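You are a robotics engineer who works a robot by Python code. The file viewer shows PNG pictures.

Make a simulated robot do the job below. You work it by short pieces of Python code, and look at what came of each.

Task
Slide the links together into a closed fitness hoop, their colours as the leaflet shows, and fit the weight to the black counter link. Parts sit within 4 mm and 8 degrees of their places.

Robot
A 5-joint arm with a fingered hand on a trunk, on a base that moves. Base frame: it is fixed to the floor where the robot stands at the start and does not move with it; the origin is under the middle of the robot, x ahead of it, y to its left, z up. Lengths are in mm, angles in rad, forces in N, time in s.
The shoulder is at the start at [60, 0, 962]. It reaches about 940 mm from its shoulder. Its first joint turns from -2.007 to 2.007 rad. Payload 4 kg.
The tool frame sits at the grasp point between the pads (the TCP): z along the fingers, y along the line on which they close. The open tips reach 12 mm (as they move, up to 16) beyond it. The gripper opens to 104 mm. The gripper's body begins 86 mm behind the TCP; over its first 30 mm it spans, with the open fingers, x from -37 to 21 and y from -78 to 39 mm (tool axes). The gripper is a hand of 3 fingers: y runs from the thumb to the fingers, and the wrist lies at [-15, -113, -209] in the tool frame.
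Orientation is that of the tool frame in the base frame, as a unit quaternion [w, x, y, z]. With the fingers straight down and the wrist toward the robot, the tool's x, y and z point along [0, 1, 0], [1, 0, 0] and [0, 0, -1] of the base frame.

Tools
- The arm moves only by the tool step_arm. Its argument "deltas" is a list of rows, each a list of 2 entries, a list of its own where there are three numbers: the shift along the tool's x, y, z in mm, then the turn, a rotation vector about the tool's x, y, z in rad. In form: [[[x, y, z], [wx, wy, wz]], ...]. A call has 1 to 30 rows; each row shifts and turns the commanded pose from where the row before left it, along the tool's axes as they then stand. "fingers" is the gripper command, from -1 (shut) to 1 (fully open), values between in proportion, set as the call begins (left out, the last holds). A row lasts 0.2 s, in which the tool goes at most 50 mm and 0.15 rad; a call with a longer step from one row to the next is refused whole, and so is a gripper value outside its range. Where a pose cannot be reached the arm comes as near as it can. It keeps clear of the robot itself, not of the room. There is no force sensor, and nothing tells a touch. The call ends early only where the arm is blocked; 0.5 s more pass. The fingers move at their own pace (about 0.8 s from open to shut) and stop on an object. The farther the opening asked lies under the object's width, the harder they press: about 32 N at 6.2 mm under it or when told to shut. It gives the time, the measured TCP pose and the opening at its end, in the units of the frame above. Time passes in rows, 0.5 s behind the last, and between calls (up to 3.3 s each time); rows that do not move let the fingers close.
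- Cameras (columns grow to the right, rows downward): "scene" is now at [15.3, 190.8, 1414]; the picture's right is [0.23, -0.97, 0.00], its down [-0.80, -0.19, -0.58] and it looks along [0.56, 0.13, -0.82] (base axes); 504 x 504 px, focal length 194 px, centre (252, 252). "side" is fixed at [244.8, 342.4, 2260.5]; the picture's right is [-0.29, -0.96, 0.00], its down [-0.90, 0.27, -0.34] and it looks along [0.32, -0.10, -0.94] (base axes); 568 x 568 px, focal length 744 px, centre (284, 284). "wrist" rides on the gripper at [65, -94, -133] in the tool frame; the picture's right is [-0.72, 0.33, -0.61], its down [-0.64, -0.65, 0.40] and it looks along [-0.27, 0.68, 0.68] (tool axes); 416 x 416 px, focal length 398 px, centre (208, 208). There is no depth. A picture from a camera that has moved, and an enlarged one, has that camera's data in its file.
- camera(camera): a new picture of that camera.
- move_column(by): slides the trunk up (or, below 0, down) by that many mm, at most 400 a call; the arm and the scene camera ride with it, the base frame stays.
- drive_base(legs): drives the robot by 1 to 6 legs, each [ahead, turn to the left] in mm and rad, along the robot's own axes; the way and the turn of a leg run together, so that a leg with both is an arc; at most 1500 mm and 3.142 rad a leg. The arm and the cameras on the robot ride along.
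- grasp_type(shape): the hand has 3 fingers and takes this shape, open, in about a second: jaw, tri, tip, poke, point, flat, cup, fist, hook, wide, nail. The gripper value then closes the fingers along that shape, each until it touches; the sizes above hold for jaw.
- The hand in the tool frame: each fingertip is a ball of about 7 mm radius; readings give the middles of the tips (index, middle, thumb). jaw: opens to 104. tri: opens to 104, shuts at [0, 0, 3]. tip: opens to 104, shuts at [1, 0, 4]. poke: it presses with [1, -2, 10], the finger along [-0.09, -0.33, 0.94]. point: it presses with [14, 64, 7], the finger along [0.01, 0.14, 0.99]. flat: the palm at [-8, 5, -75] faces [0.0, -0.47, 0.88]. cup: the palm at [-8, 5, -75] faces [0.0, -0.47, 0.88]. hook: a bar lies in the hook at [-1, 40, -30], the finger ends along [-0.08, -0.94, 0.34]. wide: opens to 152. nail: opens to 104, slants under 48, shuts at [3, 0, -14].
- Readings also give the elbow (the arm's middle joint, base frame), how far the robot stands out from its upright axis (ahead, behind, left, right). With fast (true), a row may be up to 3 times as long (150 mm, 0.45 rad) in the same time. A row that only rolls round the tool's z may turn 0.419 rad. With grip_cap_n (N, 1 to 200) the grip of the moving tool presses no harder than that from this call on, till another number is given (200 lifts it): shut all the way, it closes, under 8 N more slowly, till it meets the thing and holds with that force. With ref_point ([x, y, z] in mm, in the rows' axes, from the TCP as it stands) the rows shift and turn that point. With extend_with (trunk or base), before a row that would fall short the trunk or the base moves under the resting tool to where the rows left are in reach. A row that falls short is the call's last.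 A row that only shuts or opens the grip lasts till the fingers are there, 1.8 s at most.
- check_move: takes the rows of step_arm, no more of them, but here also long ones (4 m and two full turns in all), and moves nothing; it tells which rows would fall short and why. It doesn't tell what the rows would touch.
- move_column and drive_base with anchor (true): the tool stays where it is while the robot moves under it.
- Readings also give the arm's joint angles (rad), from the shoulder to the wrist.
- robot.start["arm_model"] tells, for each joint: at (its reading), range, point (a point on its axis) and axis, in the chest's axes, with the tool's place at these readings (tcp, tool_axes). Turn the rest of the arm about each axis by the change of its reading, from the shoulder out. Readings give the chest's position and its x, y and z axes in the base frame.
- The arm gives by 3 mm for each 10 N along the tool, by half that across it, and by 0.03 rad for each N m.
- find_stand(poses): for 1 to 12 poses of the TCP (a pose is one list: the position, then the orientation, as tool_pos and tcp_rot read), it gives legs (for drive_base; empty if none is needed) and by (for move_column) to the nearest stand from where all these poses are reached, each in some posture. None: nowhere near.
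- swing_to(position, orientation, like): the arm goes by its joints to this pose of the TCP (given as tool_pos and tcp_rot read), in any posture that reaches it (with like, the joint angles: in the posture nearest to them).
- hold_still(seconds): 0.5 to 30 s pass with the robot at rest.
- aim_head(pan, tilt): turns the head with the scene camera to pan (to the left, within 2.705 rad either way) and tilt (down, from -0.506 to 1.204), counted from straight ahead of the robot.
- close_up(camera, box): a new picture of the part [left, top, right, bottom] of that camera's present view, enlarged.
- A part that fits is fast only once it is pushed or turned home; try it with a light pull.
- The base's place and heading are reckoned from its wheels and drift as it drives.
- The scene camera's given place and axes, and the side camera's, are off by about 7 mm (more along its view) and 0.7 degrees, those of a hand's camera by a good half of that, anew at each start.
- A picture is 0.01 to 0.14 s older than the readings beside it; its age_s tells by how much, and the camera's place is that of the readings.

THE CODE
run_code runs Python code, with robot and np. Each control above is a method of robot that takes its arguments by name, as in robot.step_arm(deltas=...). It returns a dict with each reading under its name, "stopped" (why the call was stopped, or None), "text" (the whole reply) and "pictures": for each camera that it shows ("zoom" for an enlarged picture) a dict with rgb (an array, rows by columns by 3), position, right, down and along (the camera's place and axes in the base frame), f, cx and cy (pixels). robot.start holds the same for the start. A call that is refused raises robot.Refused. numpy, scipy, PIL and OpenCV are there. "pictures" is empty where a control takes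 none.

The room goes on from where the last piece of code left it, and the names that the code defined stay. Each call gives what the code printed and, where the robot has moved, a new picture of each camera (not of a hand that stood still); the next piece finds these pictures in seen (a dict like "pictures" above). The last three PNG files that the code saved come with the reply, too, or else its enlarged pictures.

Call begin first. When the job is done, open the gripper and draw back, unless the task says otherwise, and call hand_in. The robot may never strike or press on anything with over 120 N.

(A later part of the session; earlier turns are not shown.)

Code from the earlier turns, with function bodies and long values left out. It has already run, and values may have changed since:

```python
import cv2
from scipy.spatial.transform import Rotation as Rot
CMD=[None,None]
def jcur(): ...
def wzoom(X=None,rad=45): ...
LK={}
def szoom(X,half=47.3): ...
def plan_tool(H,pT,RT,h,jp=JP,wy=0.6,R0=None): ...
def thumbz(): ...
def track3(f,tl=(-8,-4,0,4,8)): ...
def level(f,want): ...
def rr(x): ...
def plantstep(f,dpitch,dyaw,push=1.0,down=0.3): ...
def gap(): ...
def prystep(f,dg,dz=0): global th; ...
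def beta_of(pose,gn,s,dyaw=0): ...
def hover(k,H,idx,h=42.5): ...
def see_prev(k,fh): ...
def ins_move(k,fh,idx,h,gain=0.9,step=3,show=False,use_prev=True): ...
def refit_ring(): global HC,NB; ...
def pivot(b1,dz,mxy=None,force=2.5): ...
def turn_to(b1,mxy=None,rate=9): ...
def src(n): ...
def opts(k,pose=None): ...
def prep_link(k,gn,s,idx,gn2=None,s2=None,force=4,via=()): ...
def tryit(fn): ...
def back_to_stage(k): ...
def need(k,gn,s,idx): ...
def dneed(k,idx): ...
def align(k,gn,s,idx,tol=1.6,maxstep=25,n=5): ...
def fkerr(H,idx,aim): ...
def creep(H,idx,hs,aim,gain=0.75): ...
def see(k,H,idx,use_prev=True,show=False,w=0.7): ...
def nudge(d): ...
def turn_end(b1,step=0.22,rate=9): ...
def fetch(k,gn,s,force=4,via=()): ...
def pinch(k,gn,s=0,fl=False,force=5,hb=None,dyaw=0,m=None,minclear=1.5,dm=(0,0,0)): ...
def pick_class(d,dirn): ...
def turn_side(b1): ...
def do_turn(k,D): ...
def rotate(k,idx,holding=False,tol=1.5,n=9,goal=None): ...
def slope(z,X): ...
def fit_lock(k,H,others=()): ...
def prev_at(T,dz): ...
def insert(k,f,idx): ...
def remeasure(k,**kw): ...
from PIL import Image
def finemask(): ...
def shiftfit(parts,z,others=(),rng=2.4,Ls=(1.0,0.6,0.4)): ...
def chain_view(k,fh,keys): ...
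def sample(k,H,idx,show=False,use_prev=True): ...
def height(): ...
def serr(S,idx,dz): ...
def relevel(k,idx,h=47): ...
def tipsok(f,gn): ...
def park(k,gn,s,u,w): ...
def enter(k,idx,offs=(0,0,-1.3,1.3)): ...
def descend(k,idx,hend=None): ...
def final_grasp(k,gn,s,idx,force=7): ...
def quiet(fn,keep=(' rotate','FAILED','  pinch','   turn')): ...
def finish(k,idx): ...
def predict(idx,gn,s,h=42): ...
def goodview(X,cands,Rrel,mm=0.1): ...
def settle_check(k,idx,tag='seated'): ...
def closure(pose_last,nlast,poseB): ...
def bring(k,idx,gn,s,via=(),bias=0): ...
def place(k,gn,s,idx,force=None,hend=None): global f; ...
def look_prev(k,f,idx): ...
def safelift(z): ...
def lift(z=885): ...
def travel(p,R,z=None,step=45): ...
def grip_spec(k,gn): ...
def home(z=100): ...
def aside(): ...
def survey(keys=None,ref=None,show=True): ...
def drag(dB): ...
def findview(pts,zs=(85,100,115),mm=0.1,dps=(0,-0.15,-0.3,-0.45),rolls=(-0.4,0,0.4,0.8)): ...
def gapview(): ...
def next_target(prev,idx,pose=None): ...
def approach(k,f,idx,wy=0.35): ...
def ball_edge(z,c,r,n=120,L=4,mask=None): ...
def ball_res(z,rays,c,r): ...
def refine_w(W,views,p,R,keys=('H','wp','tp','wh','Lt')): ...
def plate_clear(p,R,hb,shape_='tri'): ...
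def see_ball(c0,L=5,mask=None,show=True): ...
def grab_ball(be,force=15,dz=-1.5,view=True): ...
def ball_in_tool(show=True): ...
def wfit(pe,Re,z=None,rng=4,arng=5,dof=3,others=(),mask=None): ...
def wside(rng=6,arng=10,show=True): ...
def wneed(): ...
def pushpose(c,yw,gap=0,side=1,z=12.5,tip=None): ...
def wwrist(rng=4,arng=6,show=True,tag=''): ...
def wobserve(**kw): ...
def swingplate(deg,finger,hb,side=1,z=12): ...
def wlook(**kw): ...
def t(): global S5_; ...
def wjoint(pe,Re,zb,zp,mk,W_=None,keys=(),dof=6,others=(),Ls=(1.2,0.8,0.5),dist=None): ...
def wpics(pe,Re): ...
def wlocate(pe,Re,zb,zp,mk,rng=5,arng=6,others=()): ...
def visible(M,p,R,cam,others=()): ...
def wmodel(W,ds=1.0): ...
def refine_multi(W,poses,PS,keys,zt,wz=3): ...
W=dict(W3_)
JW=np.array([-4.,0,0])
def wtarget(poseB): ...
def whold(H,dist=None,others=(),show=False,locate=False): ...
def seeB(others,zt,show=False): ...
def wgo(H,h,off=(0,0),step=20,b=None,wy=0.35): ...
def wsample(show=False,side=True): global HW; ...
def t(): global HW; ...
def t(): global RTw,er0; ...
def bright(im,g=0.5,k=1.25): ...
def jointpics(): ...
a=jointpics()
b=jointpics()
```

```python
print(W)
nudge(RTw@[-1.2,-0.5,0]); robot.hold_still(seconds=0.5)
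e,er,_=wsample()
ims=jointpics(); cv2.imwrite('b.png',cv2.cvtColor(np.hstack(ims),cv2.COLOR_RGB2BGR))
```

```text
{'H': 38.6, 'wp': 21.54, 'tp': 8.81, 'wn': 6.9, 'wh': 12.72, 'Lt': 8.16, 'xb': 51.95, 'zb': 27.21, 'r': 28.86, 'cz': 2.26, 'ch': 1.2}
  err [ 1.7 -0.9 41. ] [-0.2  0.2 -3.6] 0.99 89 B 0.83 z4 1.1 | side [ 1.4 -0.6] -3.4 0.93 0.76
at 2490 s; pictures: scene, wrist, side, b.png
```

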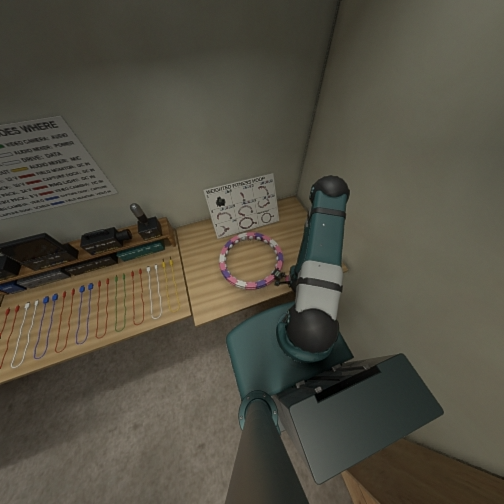

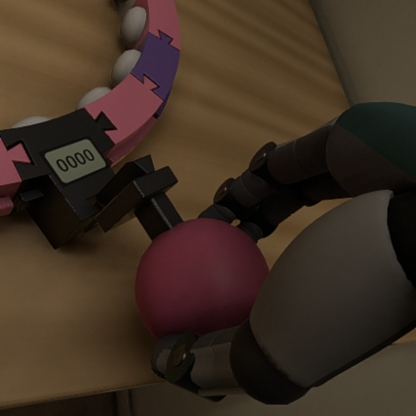

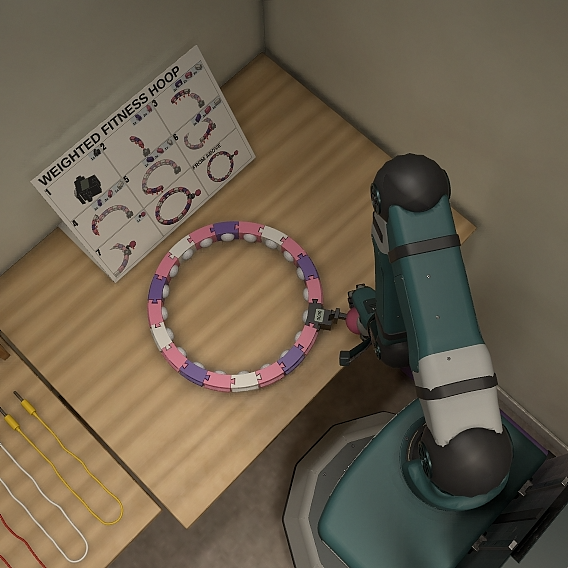

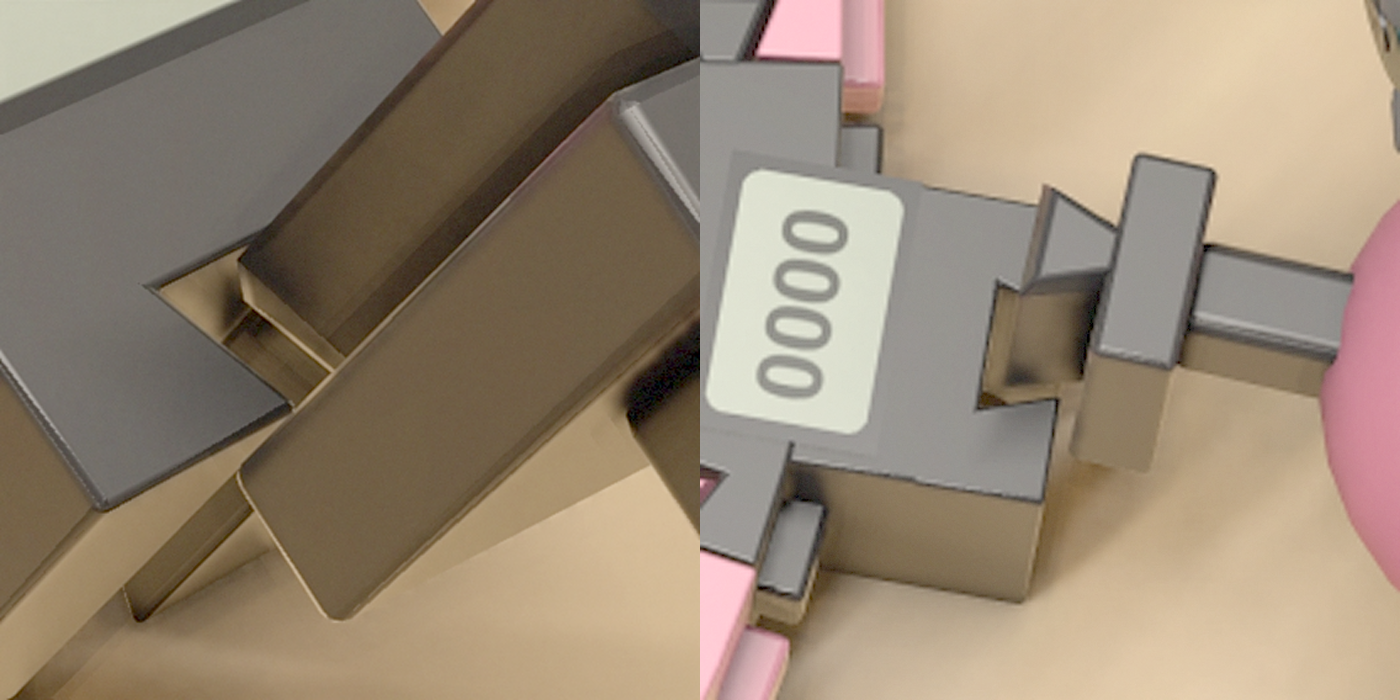

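```python
nudge(RTw@[-0.8,0.1,-1.5]); robot.hold_still(seconds=0.5)
e,er,_=wsample()
ims=jointpics(); cv2.imwrite('b.png',cv2.cvtColor(np.hstack(ims),cv2.COLOR_RGB2BGR))
```

```text
err [ 0.3 -0.3 39.6] [-0.3  0.2 -3.4] 0.99 89 B 0.83 z4 0.8 | side [ 0.2 -0.1] -3.3 0.91 0.75
at 2491 s; pictures: scene, wrist, side, b.png
```

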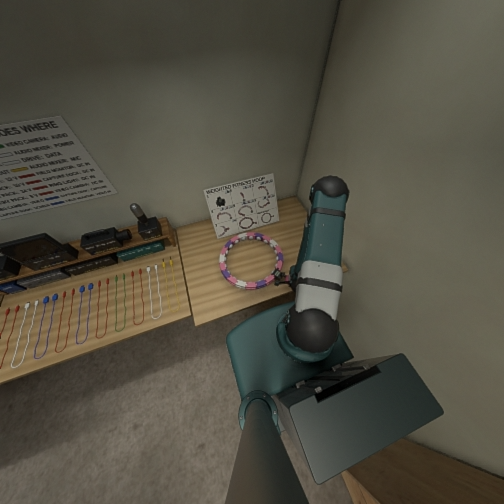

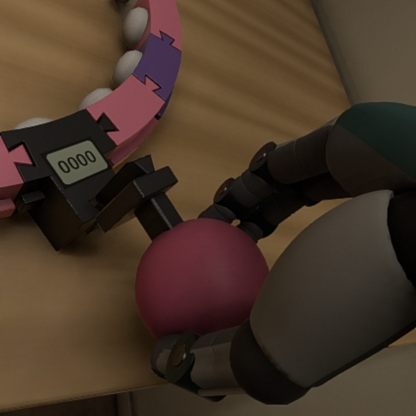

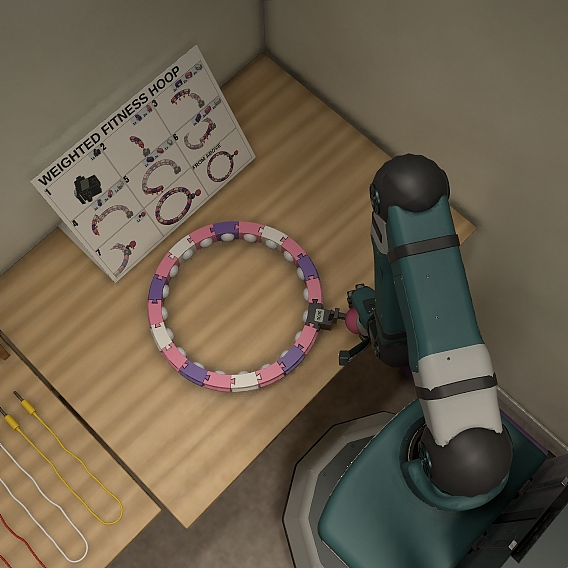

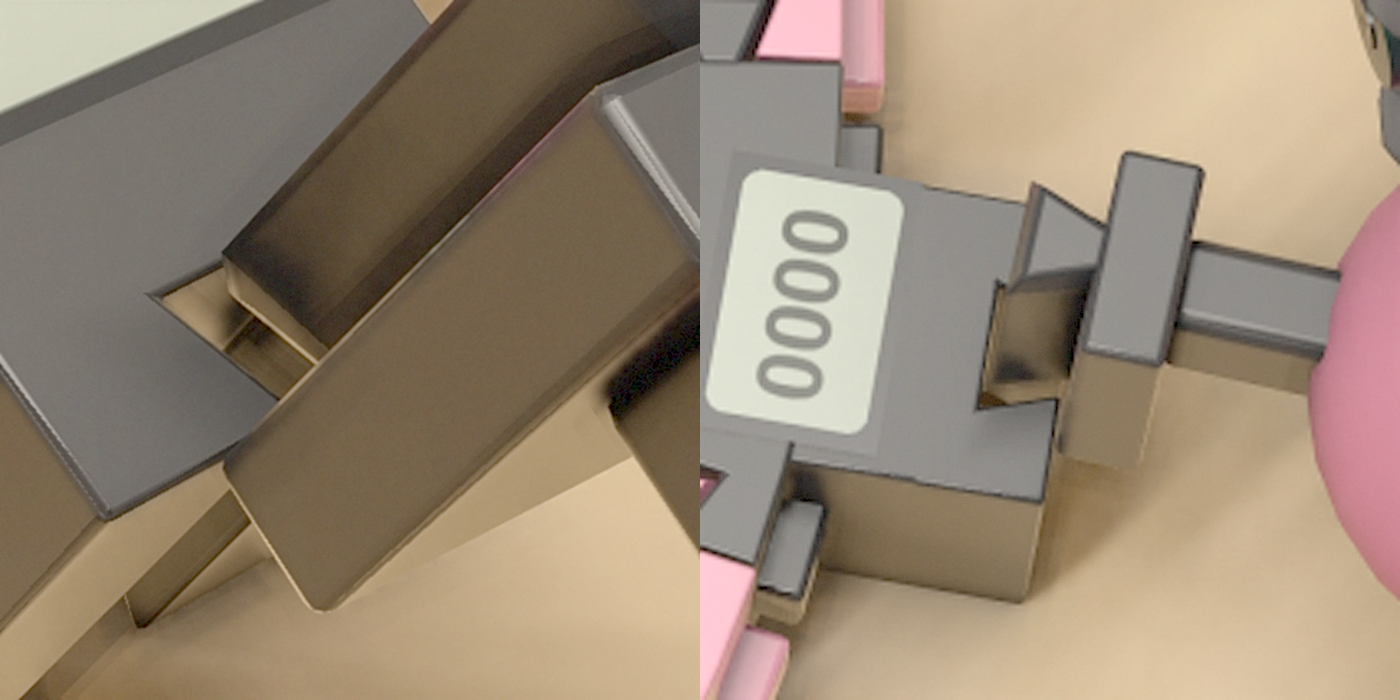

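```python
nudge(RTw@[0.3,-0.7,-0.3]); robot.hold_still(seconds=0.5)
e,er,_=wsample()
nudge(RTw@[0.,0,-1.3]); robot.hold_still(seconds=0.5)
e,er,_=wsample()
ims=jointpics(); cv2.imwrite('b.png',cv2.cvtColor(np.hstack(ims),cv2.COLOR_RGB2BGR))
```

```text
err [ 0.5  0.6 38.8] [-0.6  0.3 -4.5] 0.99 81 B 0.82 z4 0.2 | side [-0.1  0.6] -4.5 0.86 0.92
  err [-0.1 -0.3 38. ] [ 0.   0.5 -4.8] 0.99 81 B 0.84 z4 1.0 | side [-0.2 -0.1] -6.5 0.94 0.78
at 2493 s; pictures: scene, wrist, side, b.png
```

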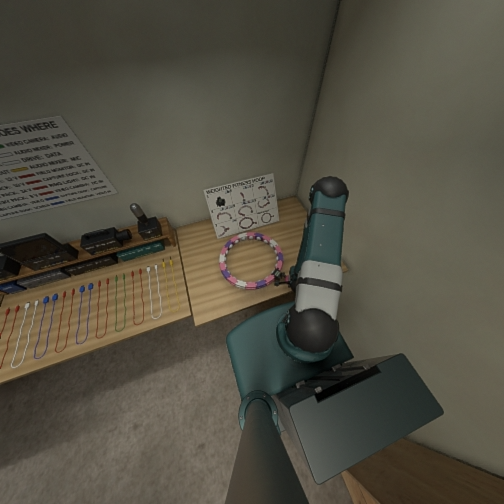

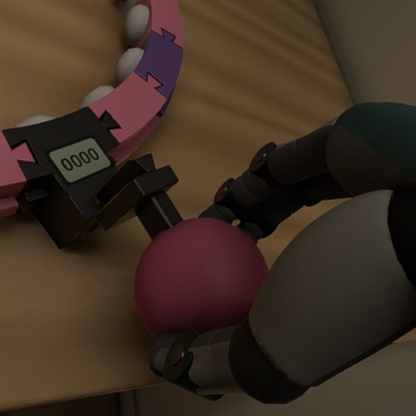

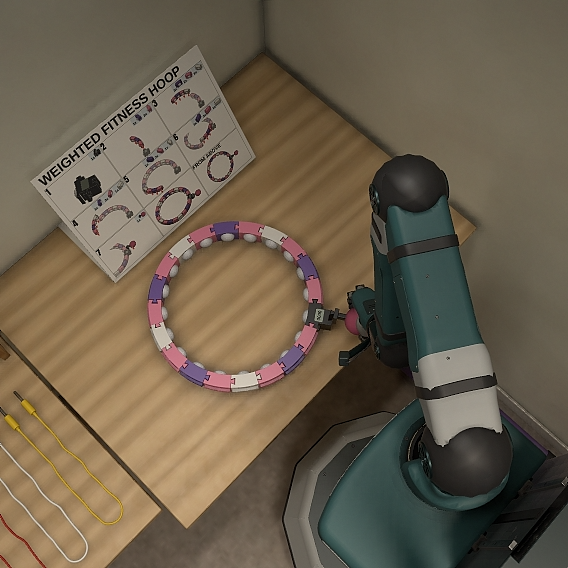

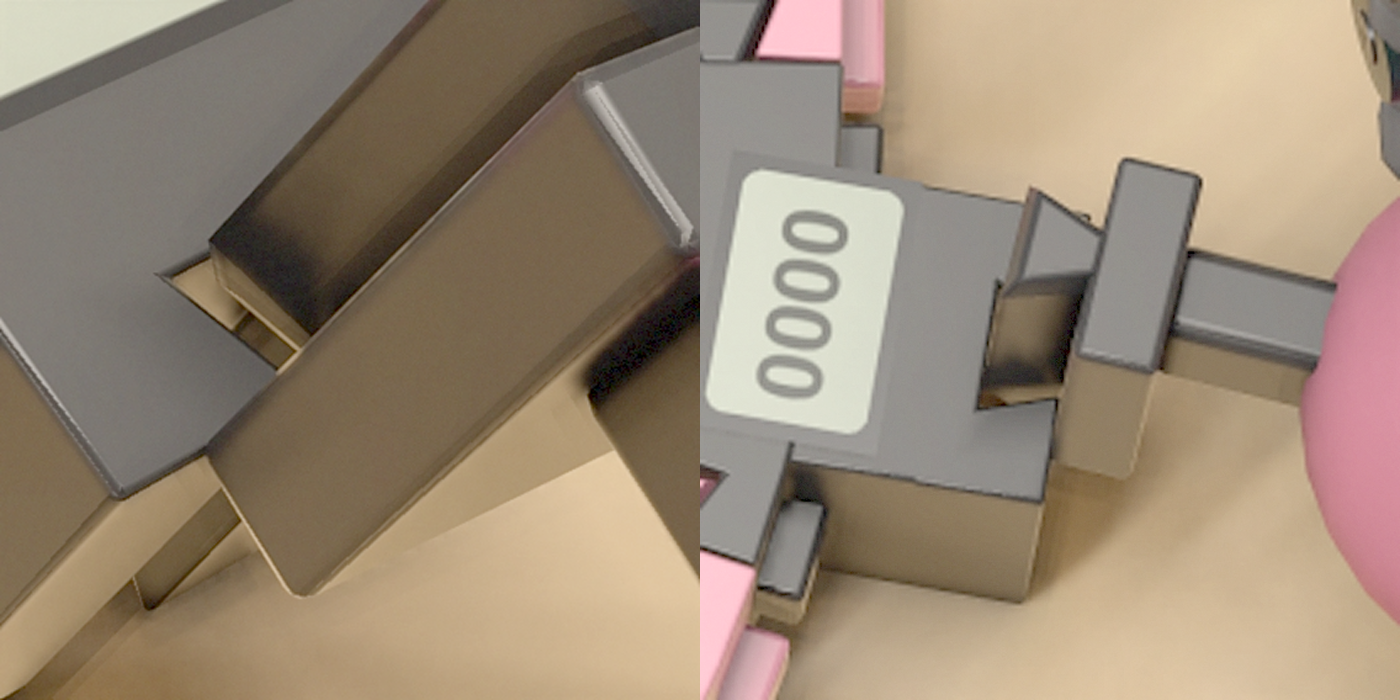

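```python
nudge(RTw@[0.,0.3,3.2]); robot.hold_still(seconds=0.5)
e,er,_=wsample()
pT,RT=wtarget(LK['B'])
for wy in (0.35,1,2,4):
    p,R,oe=plan_tool(HW,pT+RT@[0.9,-0.3,0],RT,41,jp=JW,wy=wy);print(wy,(p-CMD[0]).round(1),oe.round(1),np.degrees(Rot.from_matrix(CMD[1].T@R).magnitude()).round(1))
print(jcur()[0]-CMD[0])
```

```text
err [ 0.5 -0.4 41. ] [-0.4  0.1 -4.6] 1.0 81 B 0.83 z4 1.0 | side [-0.3 -0.1] -7.3 0.83 0.8
0.35 [-0.3 -4.5  1. ] [ 0.3 -0.6 -3.6] 1.7
1 [ 1.6 -4.8  2.3] [ 0.8 -2.  -1.4] 4.2
2 [ 2.5 -4.9  2.9] [ 1.  -2.6 -0.5] 5.4
4 [ 2.8 -4.9  3.1] [ 1.1 -2.8 -0.1] 5.8
[-0.721 -2.936  0.887]
at 2494 s; pictures: scene, wrist, side, 3633_zoom.png, 3634_zoom.png, 3635_zoom.png
```

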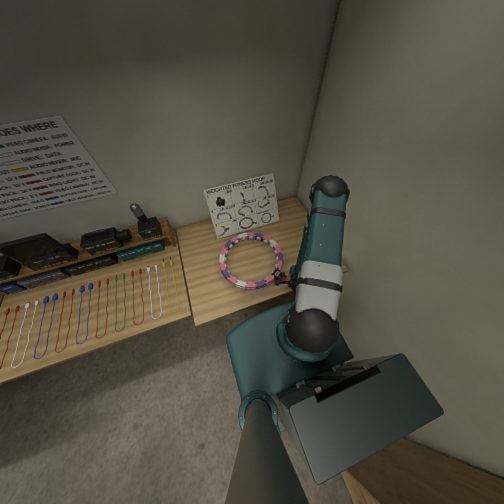

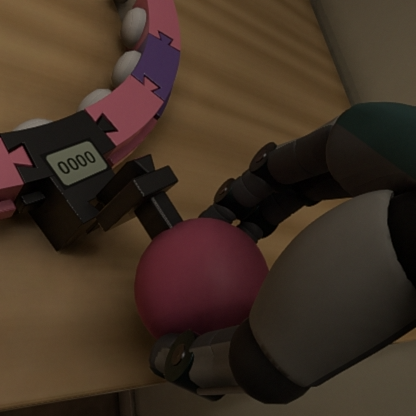

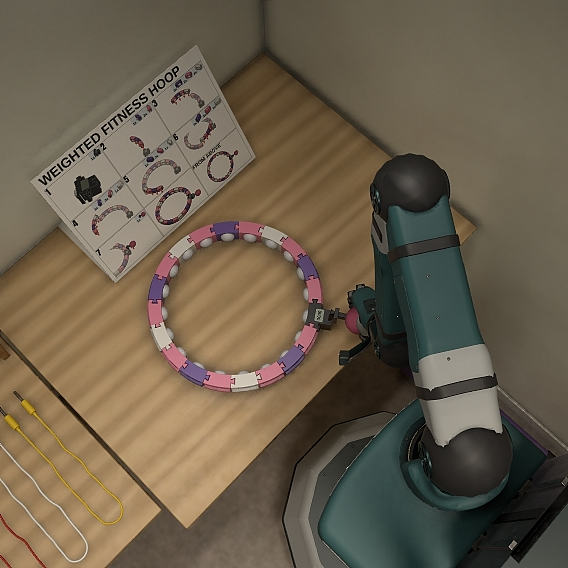

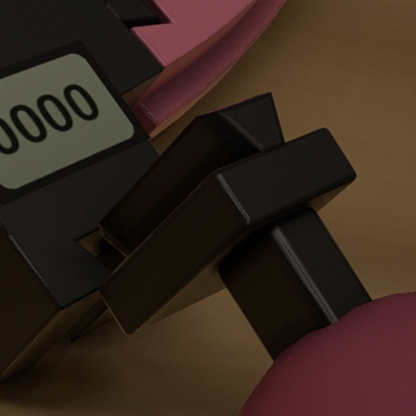

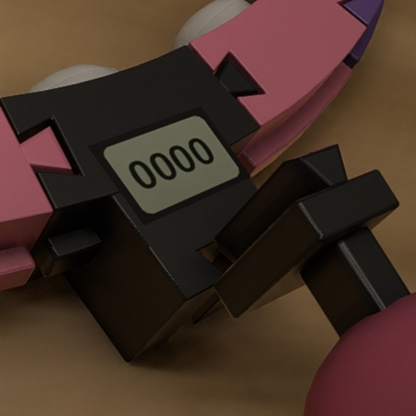

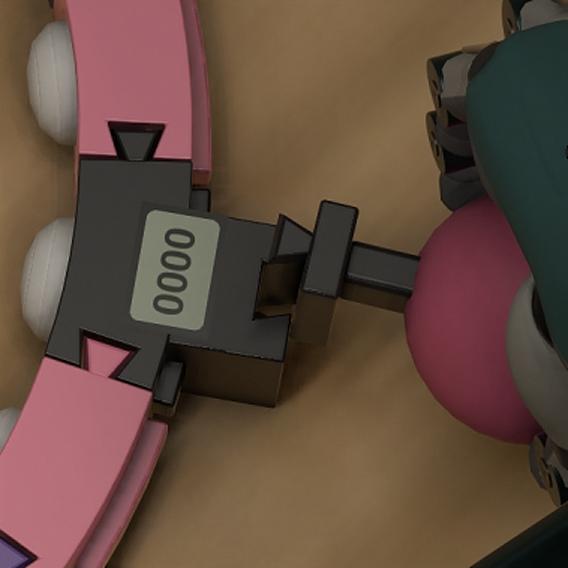

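```python
nudge(RTw@[0.,0,2.0])
print(wgo(HW,43,off=(0.9,-0.3),step=4,wy=1.0)); robot.hold_still(seconds=0.5)
e,er,_=wsample()
ims=jointpics(); cv2.imwrite('b.png',cv2.cvtColor(np.hstack(ims),cv2.COLOR_RGB2BGR))
```

```text
[ 0.799 -1.949 -1.415]
  err [ 1.4  0.7 42.8] [ 0.9 -1.7 -1.4] 0.99 81 B 0.84 z4 0.5 | side [1.6 0.6] -0.7 0.82 0.92
at 2496 s; pictures: scene, wrist, side, b.png
```

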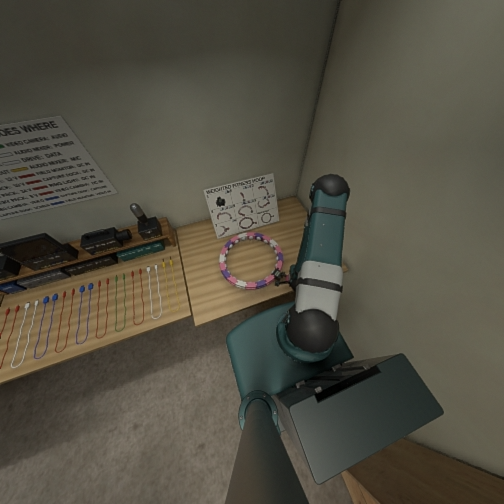

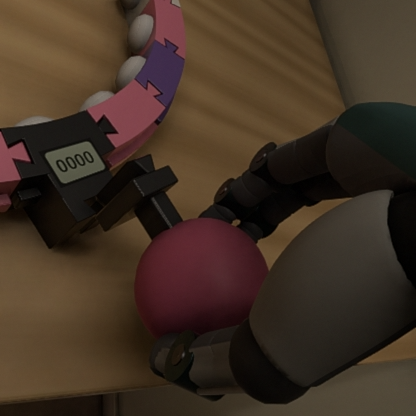

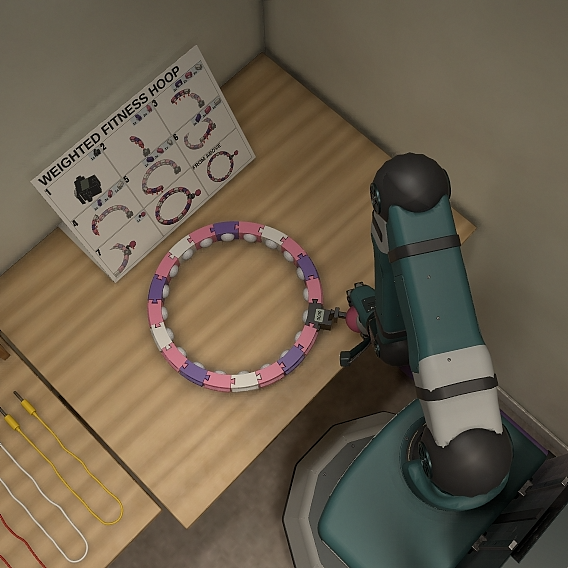

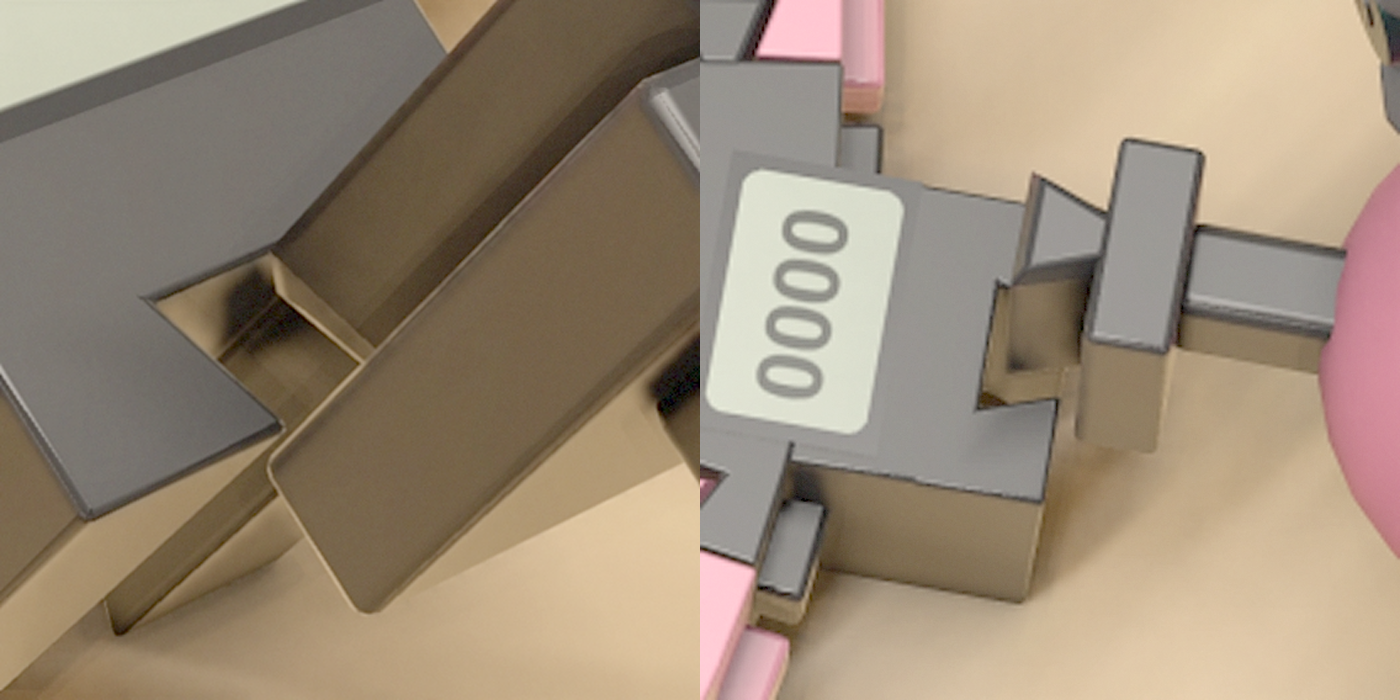

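```python
nudge(RTw@[-0.6,-1.3,-2.3]); robot.hold_still(seconds=0.5)
e,er,_=wsample()
ims=jointpics(); cv2.imwrite('b.png',cv2.cvtColor(np.hstack(ims),cv2.COLOR_RGB2BGR))
```

```text
err [ 1.3 -1.1 41.4] [ 0.8 -1.6 -1.7] 0.99 81 B 0.84 z4 1.0 | side [ 1.  -0.7] -2.1 0.81 0.82
at 2497 s; pictures: scene, wrist, side, b.png
```

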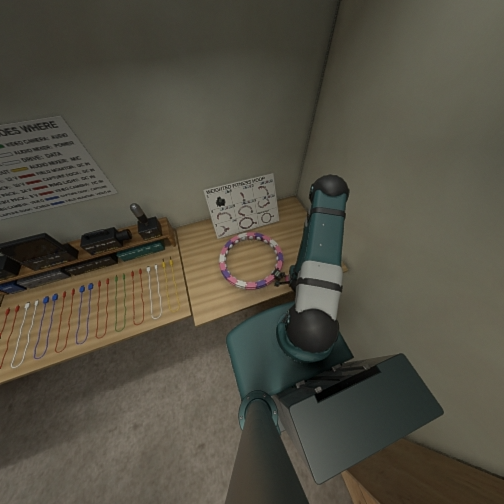

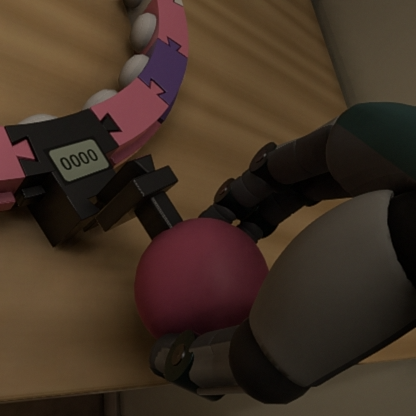

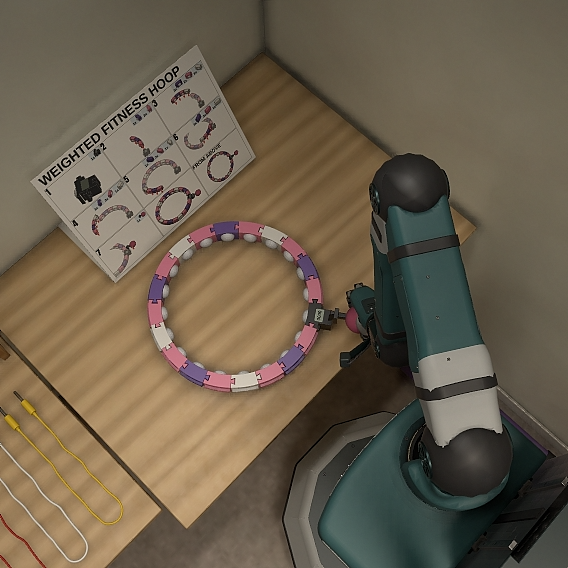

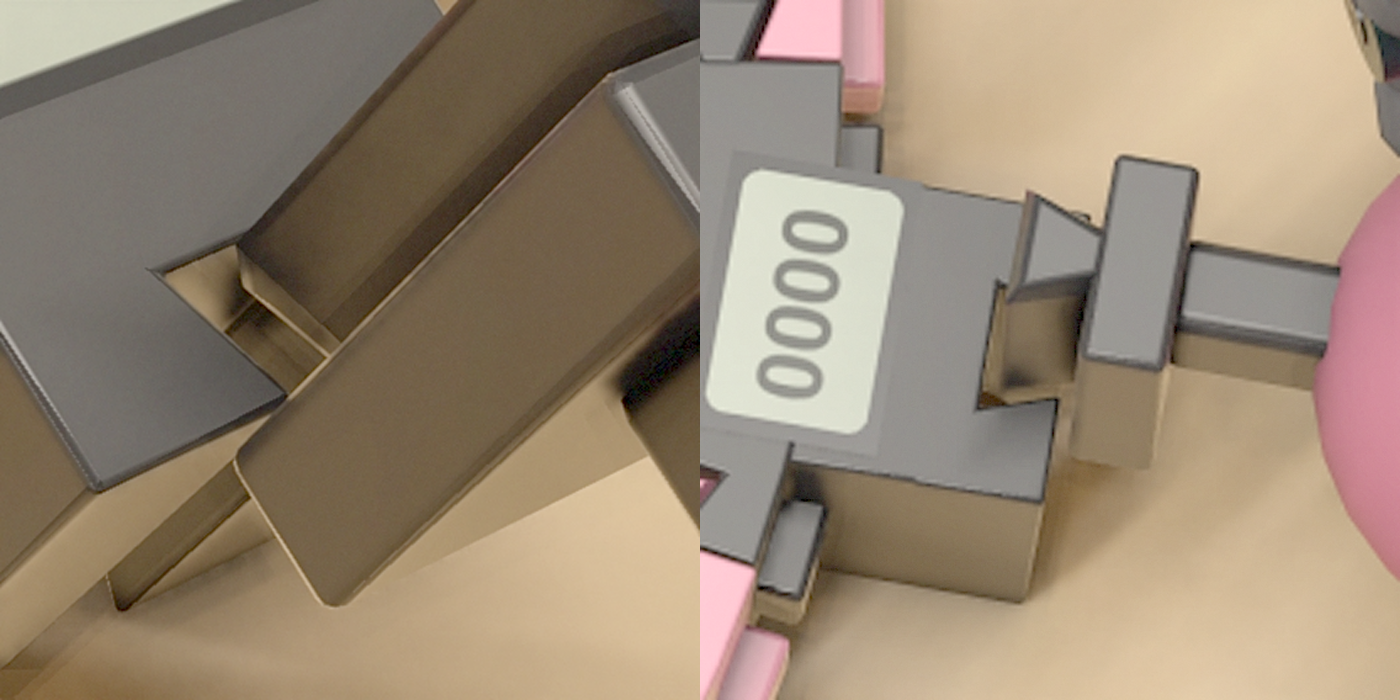

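```python
for d in ([-0.3,0.1,-1.6],[0,0,-1.6],[0,0,-1.6]):
    nudge(RTw@d); robot.hold_still(seconds=0.5)
    e,er,_=wsample()
ims=jointpics(); cv2.imwrite('b.png',cv2.cvtColor(np.hstack(ims),cv2.COLOR_RGB2BGR))
```

```text
err [ 0.9 -2.5 38.8] [ 1.4 -1.5 -0. ] 0.92 89 B 0.83 z4 0.8 | side [ 0.7 -2.3] -0.9 0.86 0.84
  err [ 0.3 -1.9 37.6] [ 0.4 -1.2 -0.6] 0.99 83 B 0.81 z4 0.5 | side [-0.  -1.7] -2.0 0.8 0.89
  err [-0.3 -2.1 37.8] [-0.1  0.3 -0.8] 1.0 83 B 0.82 z4 0.7 | side [-0.5 -1.9] -1.6 0.96 0.8
at 2500 s; pictures: scene, wrist, side, b.png
```

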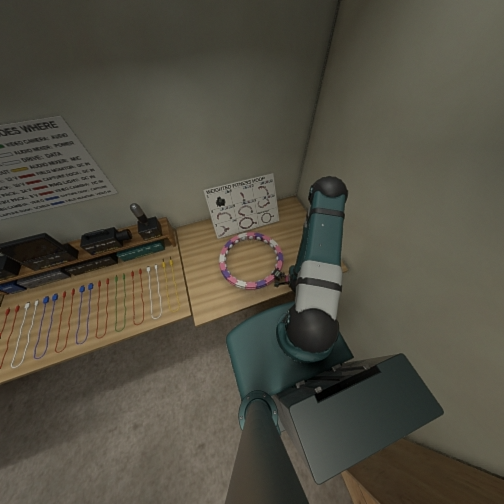

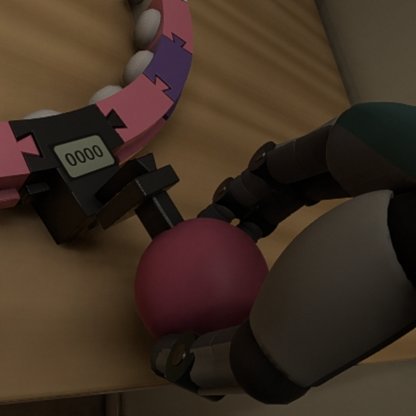

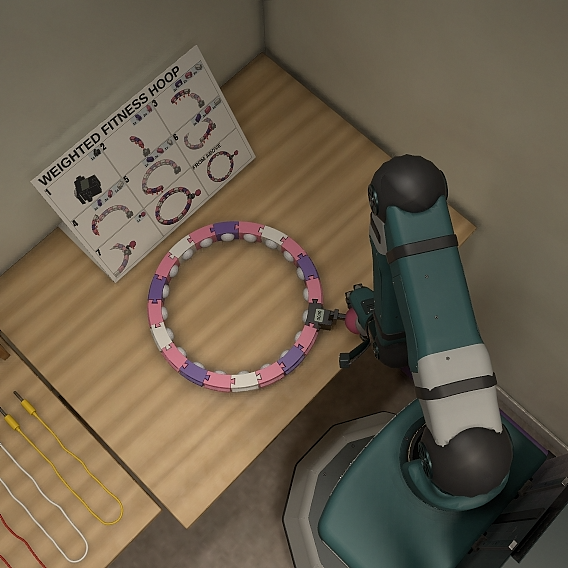

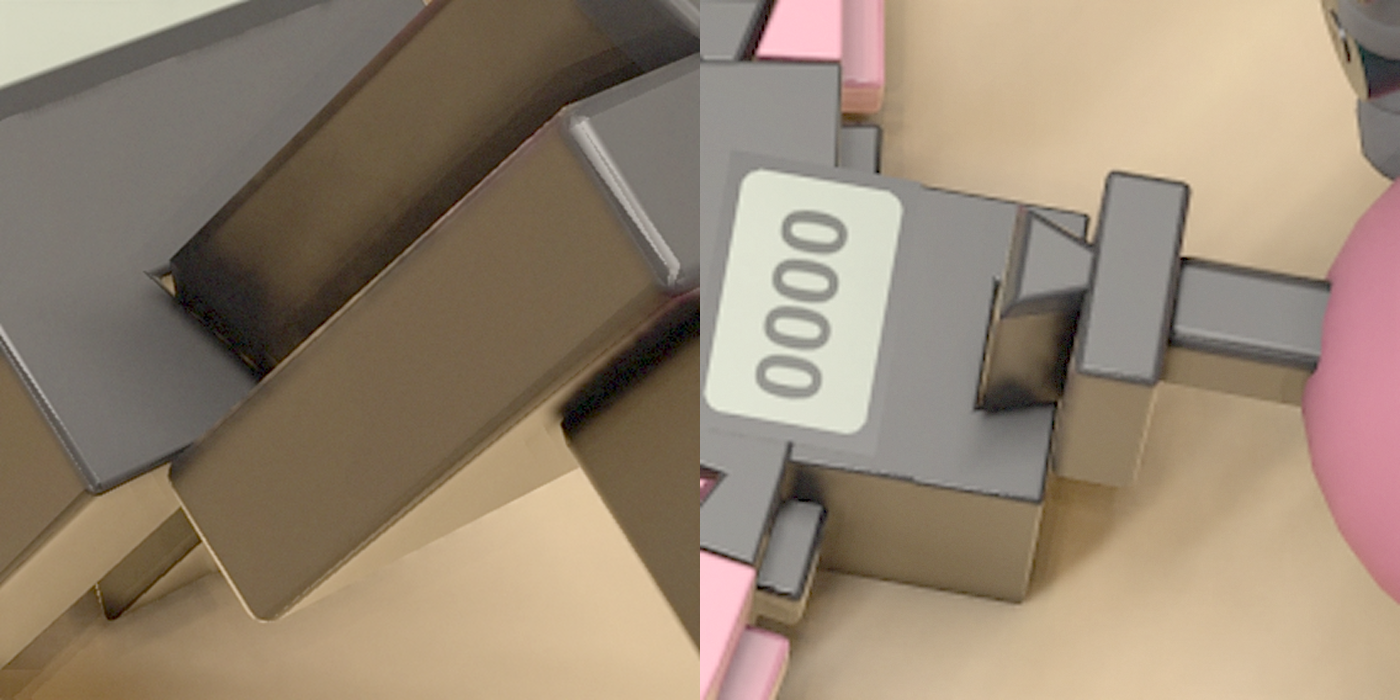

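```python
nudge(RTw@[0.7,1.6,0.0]); robot.hold_still(seconds=0.5)
e,er,_=wsample()
ims=jointpics(); cv2.imwrite('b.png',cv2.cvtColor(np.hstack(ims),cv2.COLOR_RGB2BGR))
```

```text
err [ 0.9 -0.2 36.4] [ 0.7 -1.4 -2.1] 0.96 81 B 0.86 z4 1.4 | side [-0.2  0. ] -1.1 0.82 0.9
at 2502 s; pictures: scene, wrist, side, b.png
```

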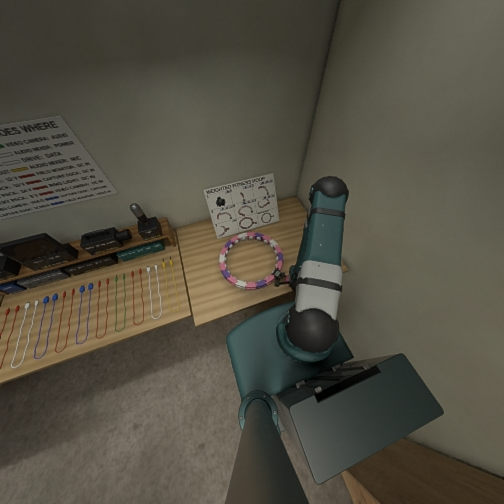

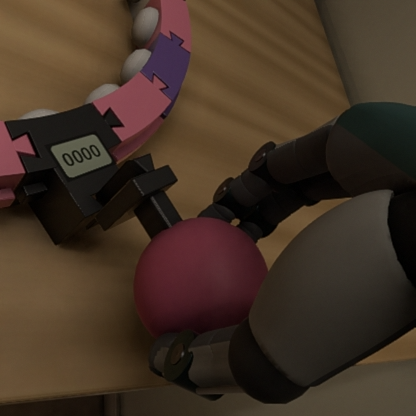

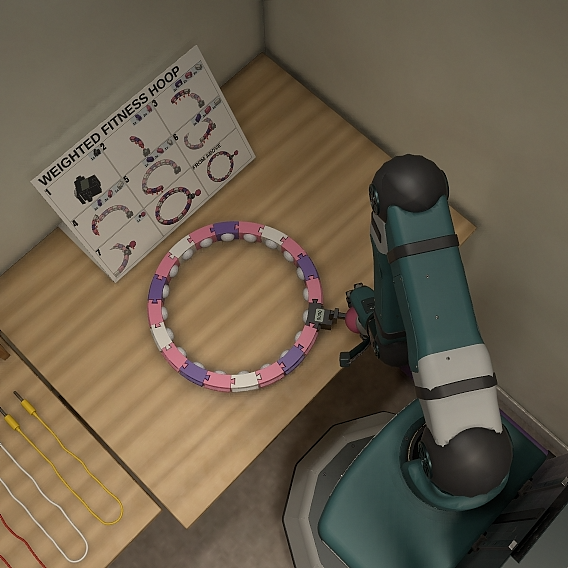

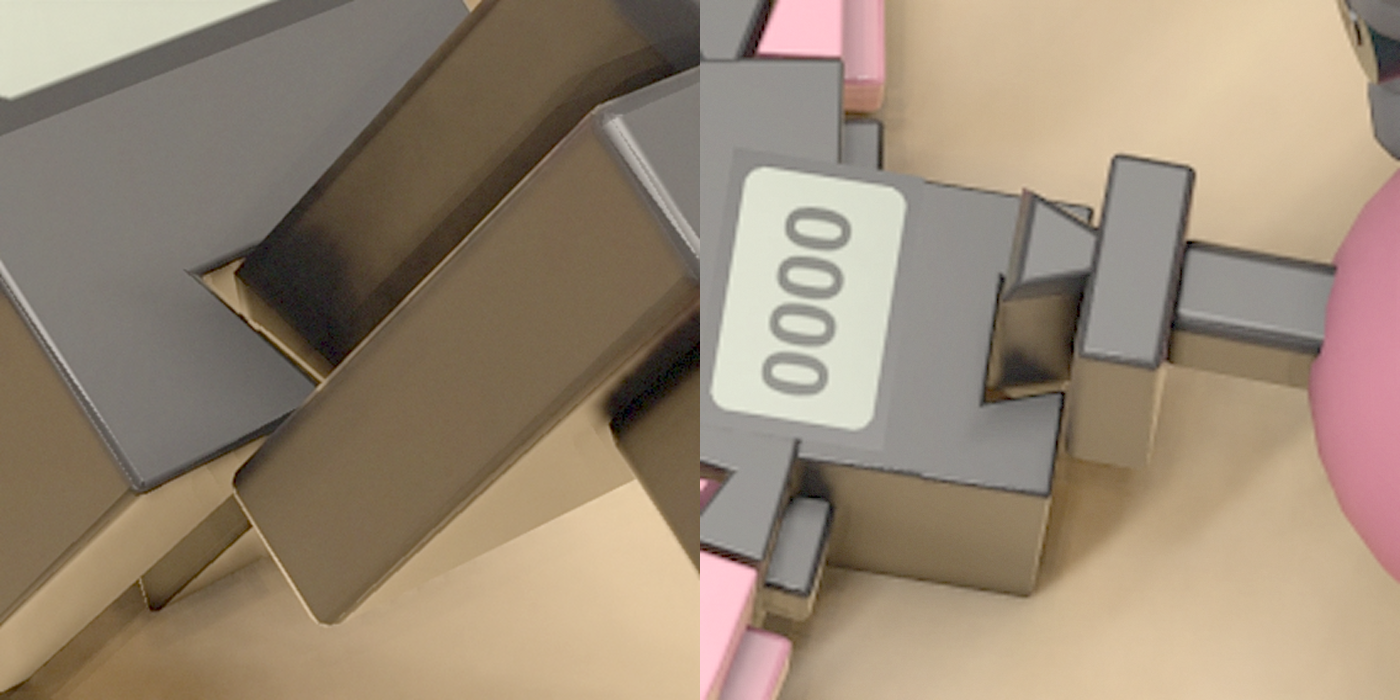

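```python
for d in ([-0.1,-0.1,-2],[0,0,-3]):
    nudge(RTw@d); robot.hold_still(seconds=0.5)
    e,er,_=wsample()
ims=jointpics(); cv2.imwrite('b.png',cv2.cvtColor(np.hstack(ims),cv2.COLOR_RGB2BGR))
```

```text
err [ 0.6  0.1 34.4] [ 1.1 -1.2 -2.1] 0.97 74 B 0.83 z4 -0.1 | side [0.1 0.1] -3.0 0.78 0.88
  err [ 0.3  0.2 30.7] [ 1.  -1.4 -2.4] 0.93 73 B 0.8 z4 0.6 | side [-0.3  0.3] -0.3 0.81 0.9
at 2504 s; pictures: scene, wrist, side, b.png
```

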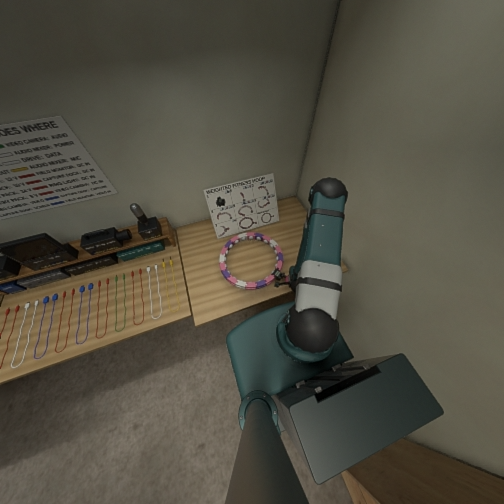

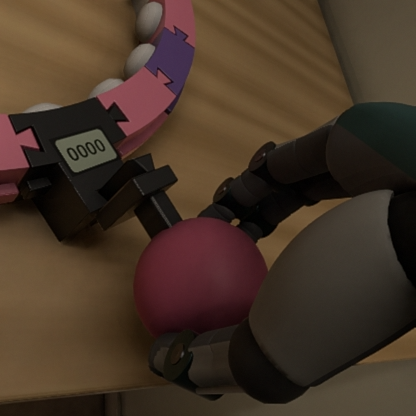

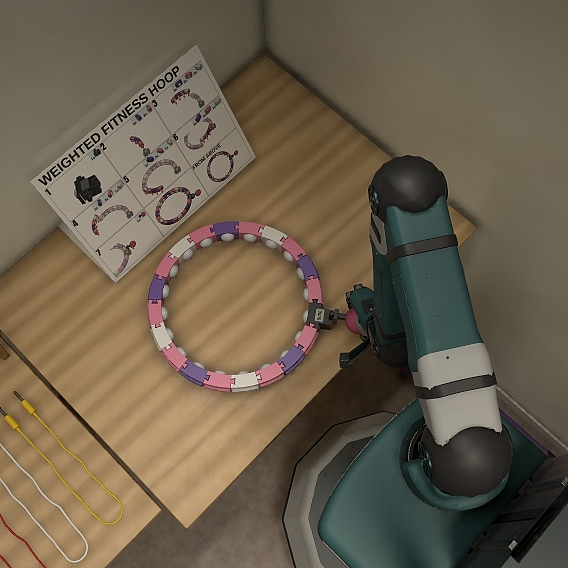

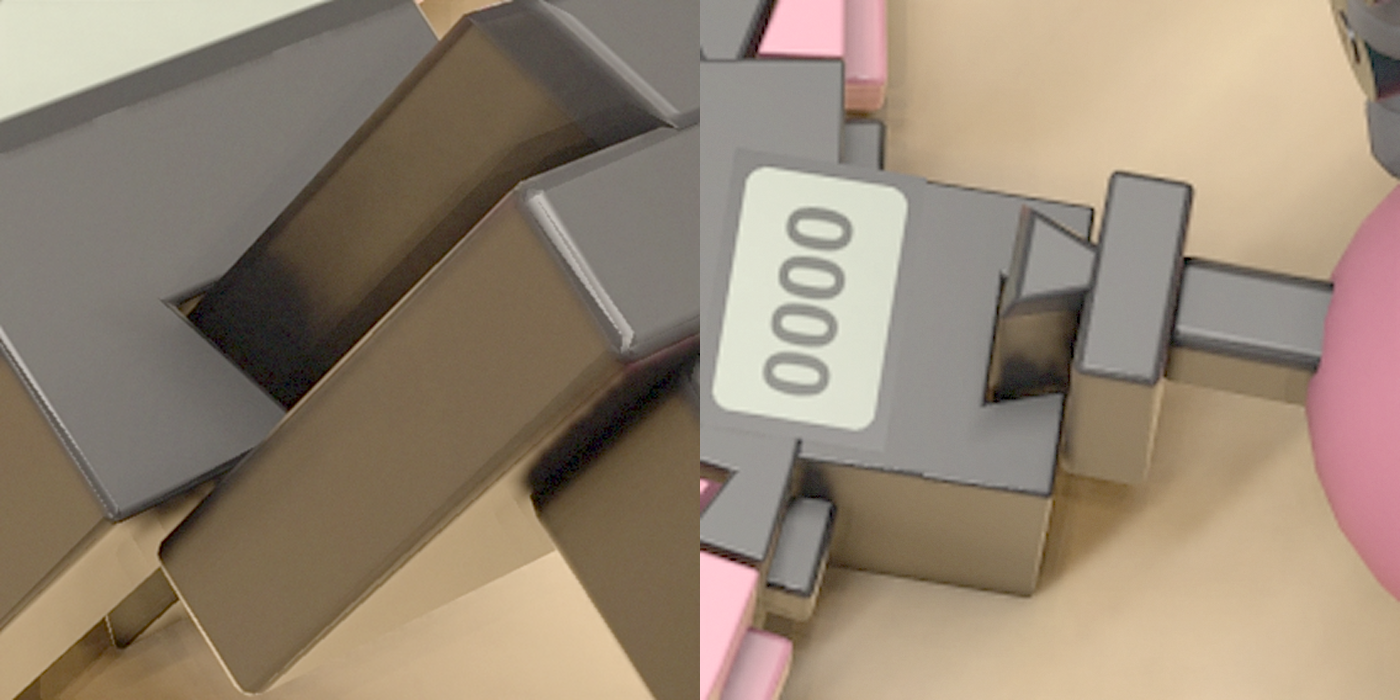

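```python
for k in range(3):
    nudge(RTw@[0.15,-0.05,-6]); robot.hold_still(seconds=0.5)
    e2,er2,_=wsample()
    if abs(er2[1]-er[1])>2.0 or e[2]-e2[2]<3.5: print('stop');break
    e,er=e2,er2
ims=jointpics(); cv2.imwrite('b.png',cv2.cvtColor(np.hstack(ims),cv2.COLOR_RGB2BGR))
```

```text
  err [ 0.2 -0.1 24.7] [ 0.3 -1.5 -2.3] 0.97 67 B 0.8 z4 0.3 | side [-0.3 -0. ] -2.1 0.91 0.88
  err [ 0.9 -0.4 19.5] [-0.  -0.9 -0.9] 0.98 63 B 0.9 z4 -0.3 | side [ 0.6 -0.3] -0.7 0.76 0.88
  err [ 1.1 -0.4 12.8] [-0.1 -0.8 -0.7] 1.0 69 B 0.92 z4 -0.2 | side [ 0.7 -0.3] -0.6 0.71 0.89
at 2507 s; pictures: scene, wrist, side, b.png
```

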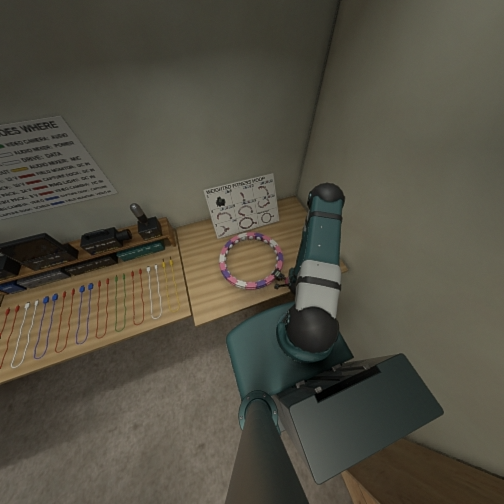

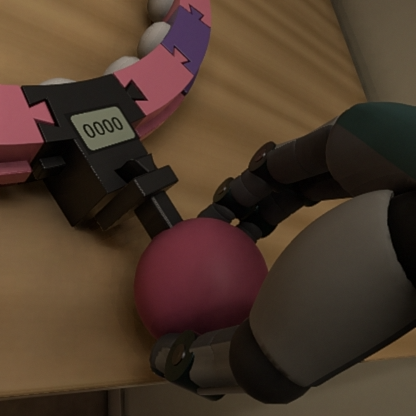

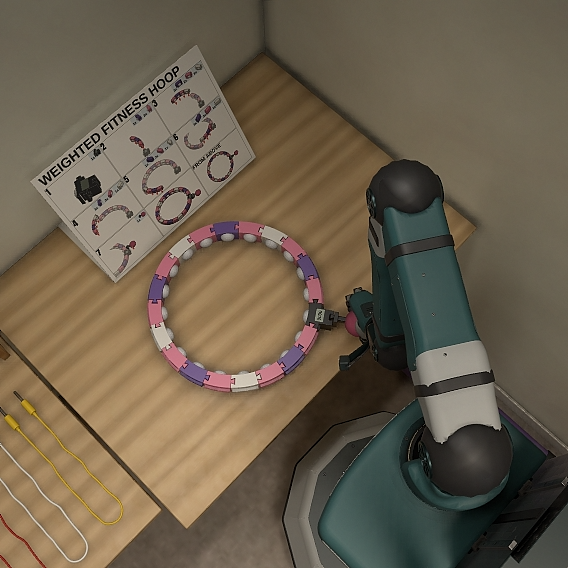

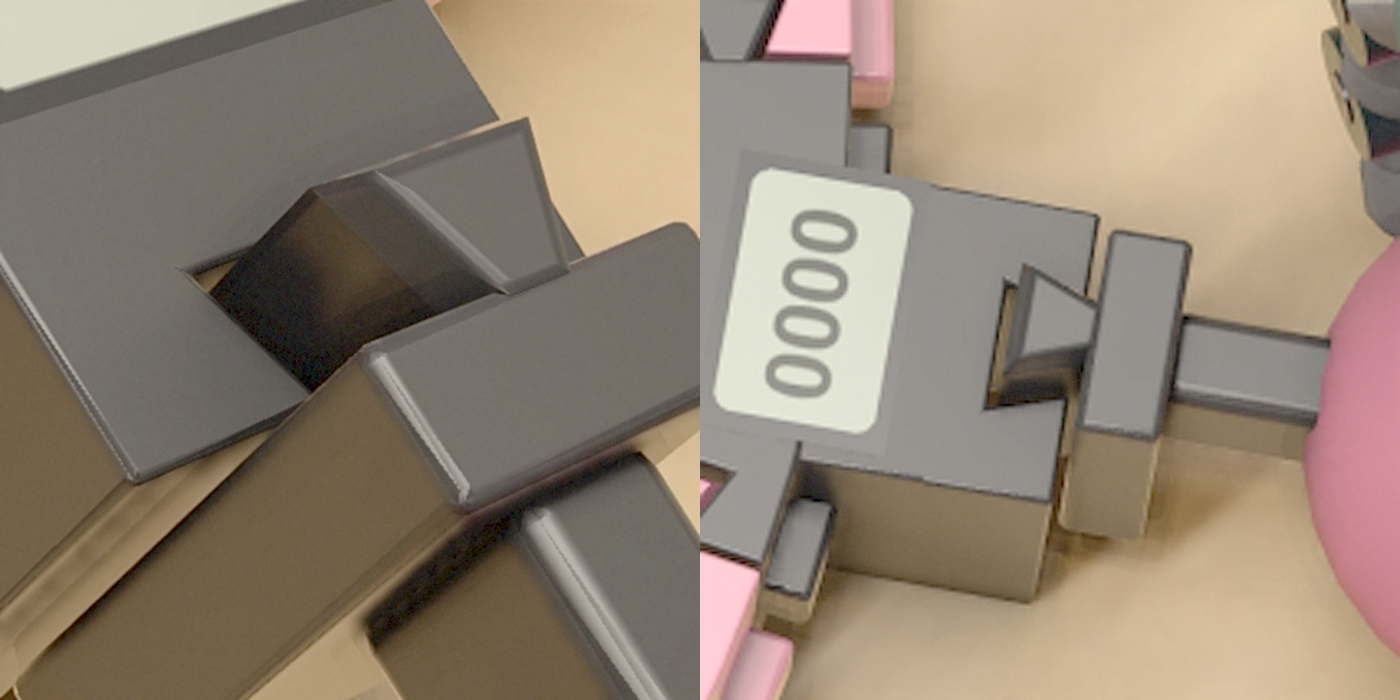

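```python
for dz in (-6,-4.5):
    nudge(RTw@[-0.25,0.1,dz]); robot.hold_still(seconds=0.5)
    e,er,_=wsample()
ims=jointpics(); cv2.imwrite('b.png',cv2.cvtColor(np.hstack(ims),cv2.COLOR_RGB2BGR))
```

```text
err [ 0.9 -0.4  6.2] [ 0.1 -1.  -0.5] 1.0 65 B 0.88 z4 -0.3 | side [ 0.6 -0.3] -0.8 0.63 0.9
  err [ 0.5 -0.2  2. ] [ 0.8 -1.  -0.6] 1.0 61 B 0.94 z4 -0.4 | side [0.5 0. ] 0.8 0.73 0.9
at 2510 s; pictures: scene, wrist, side, b.png
```

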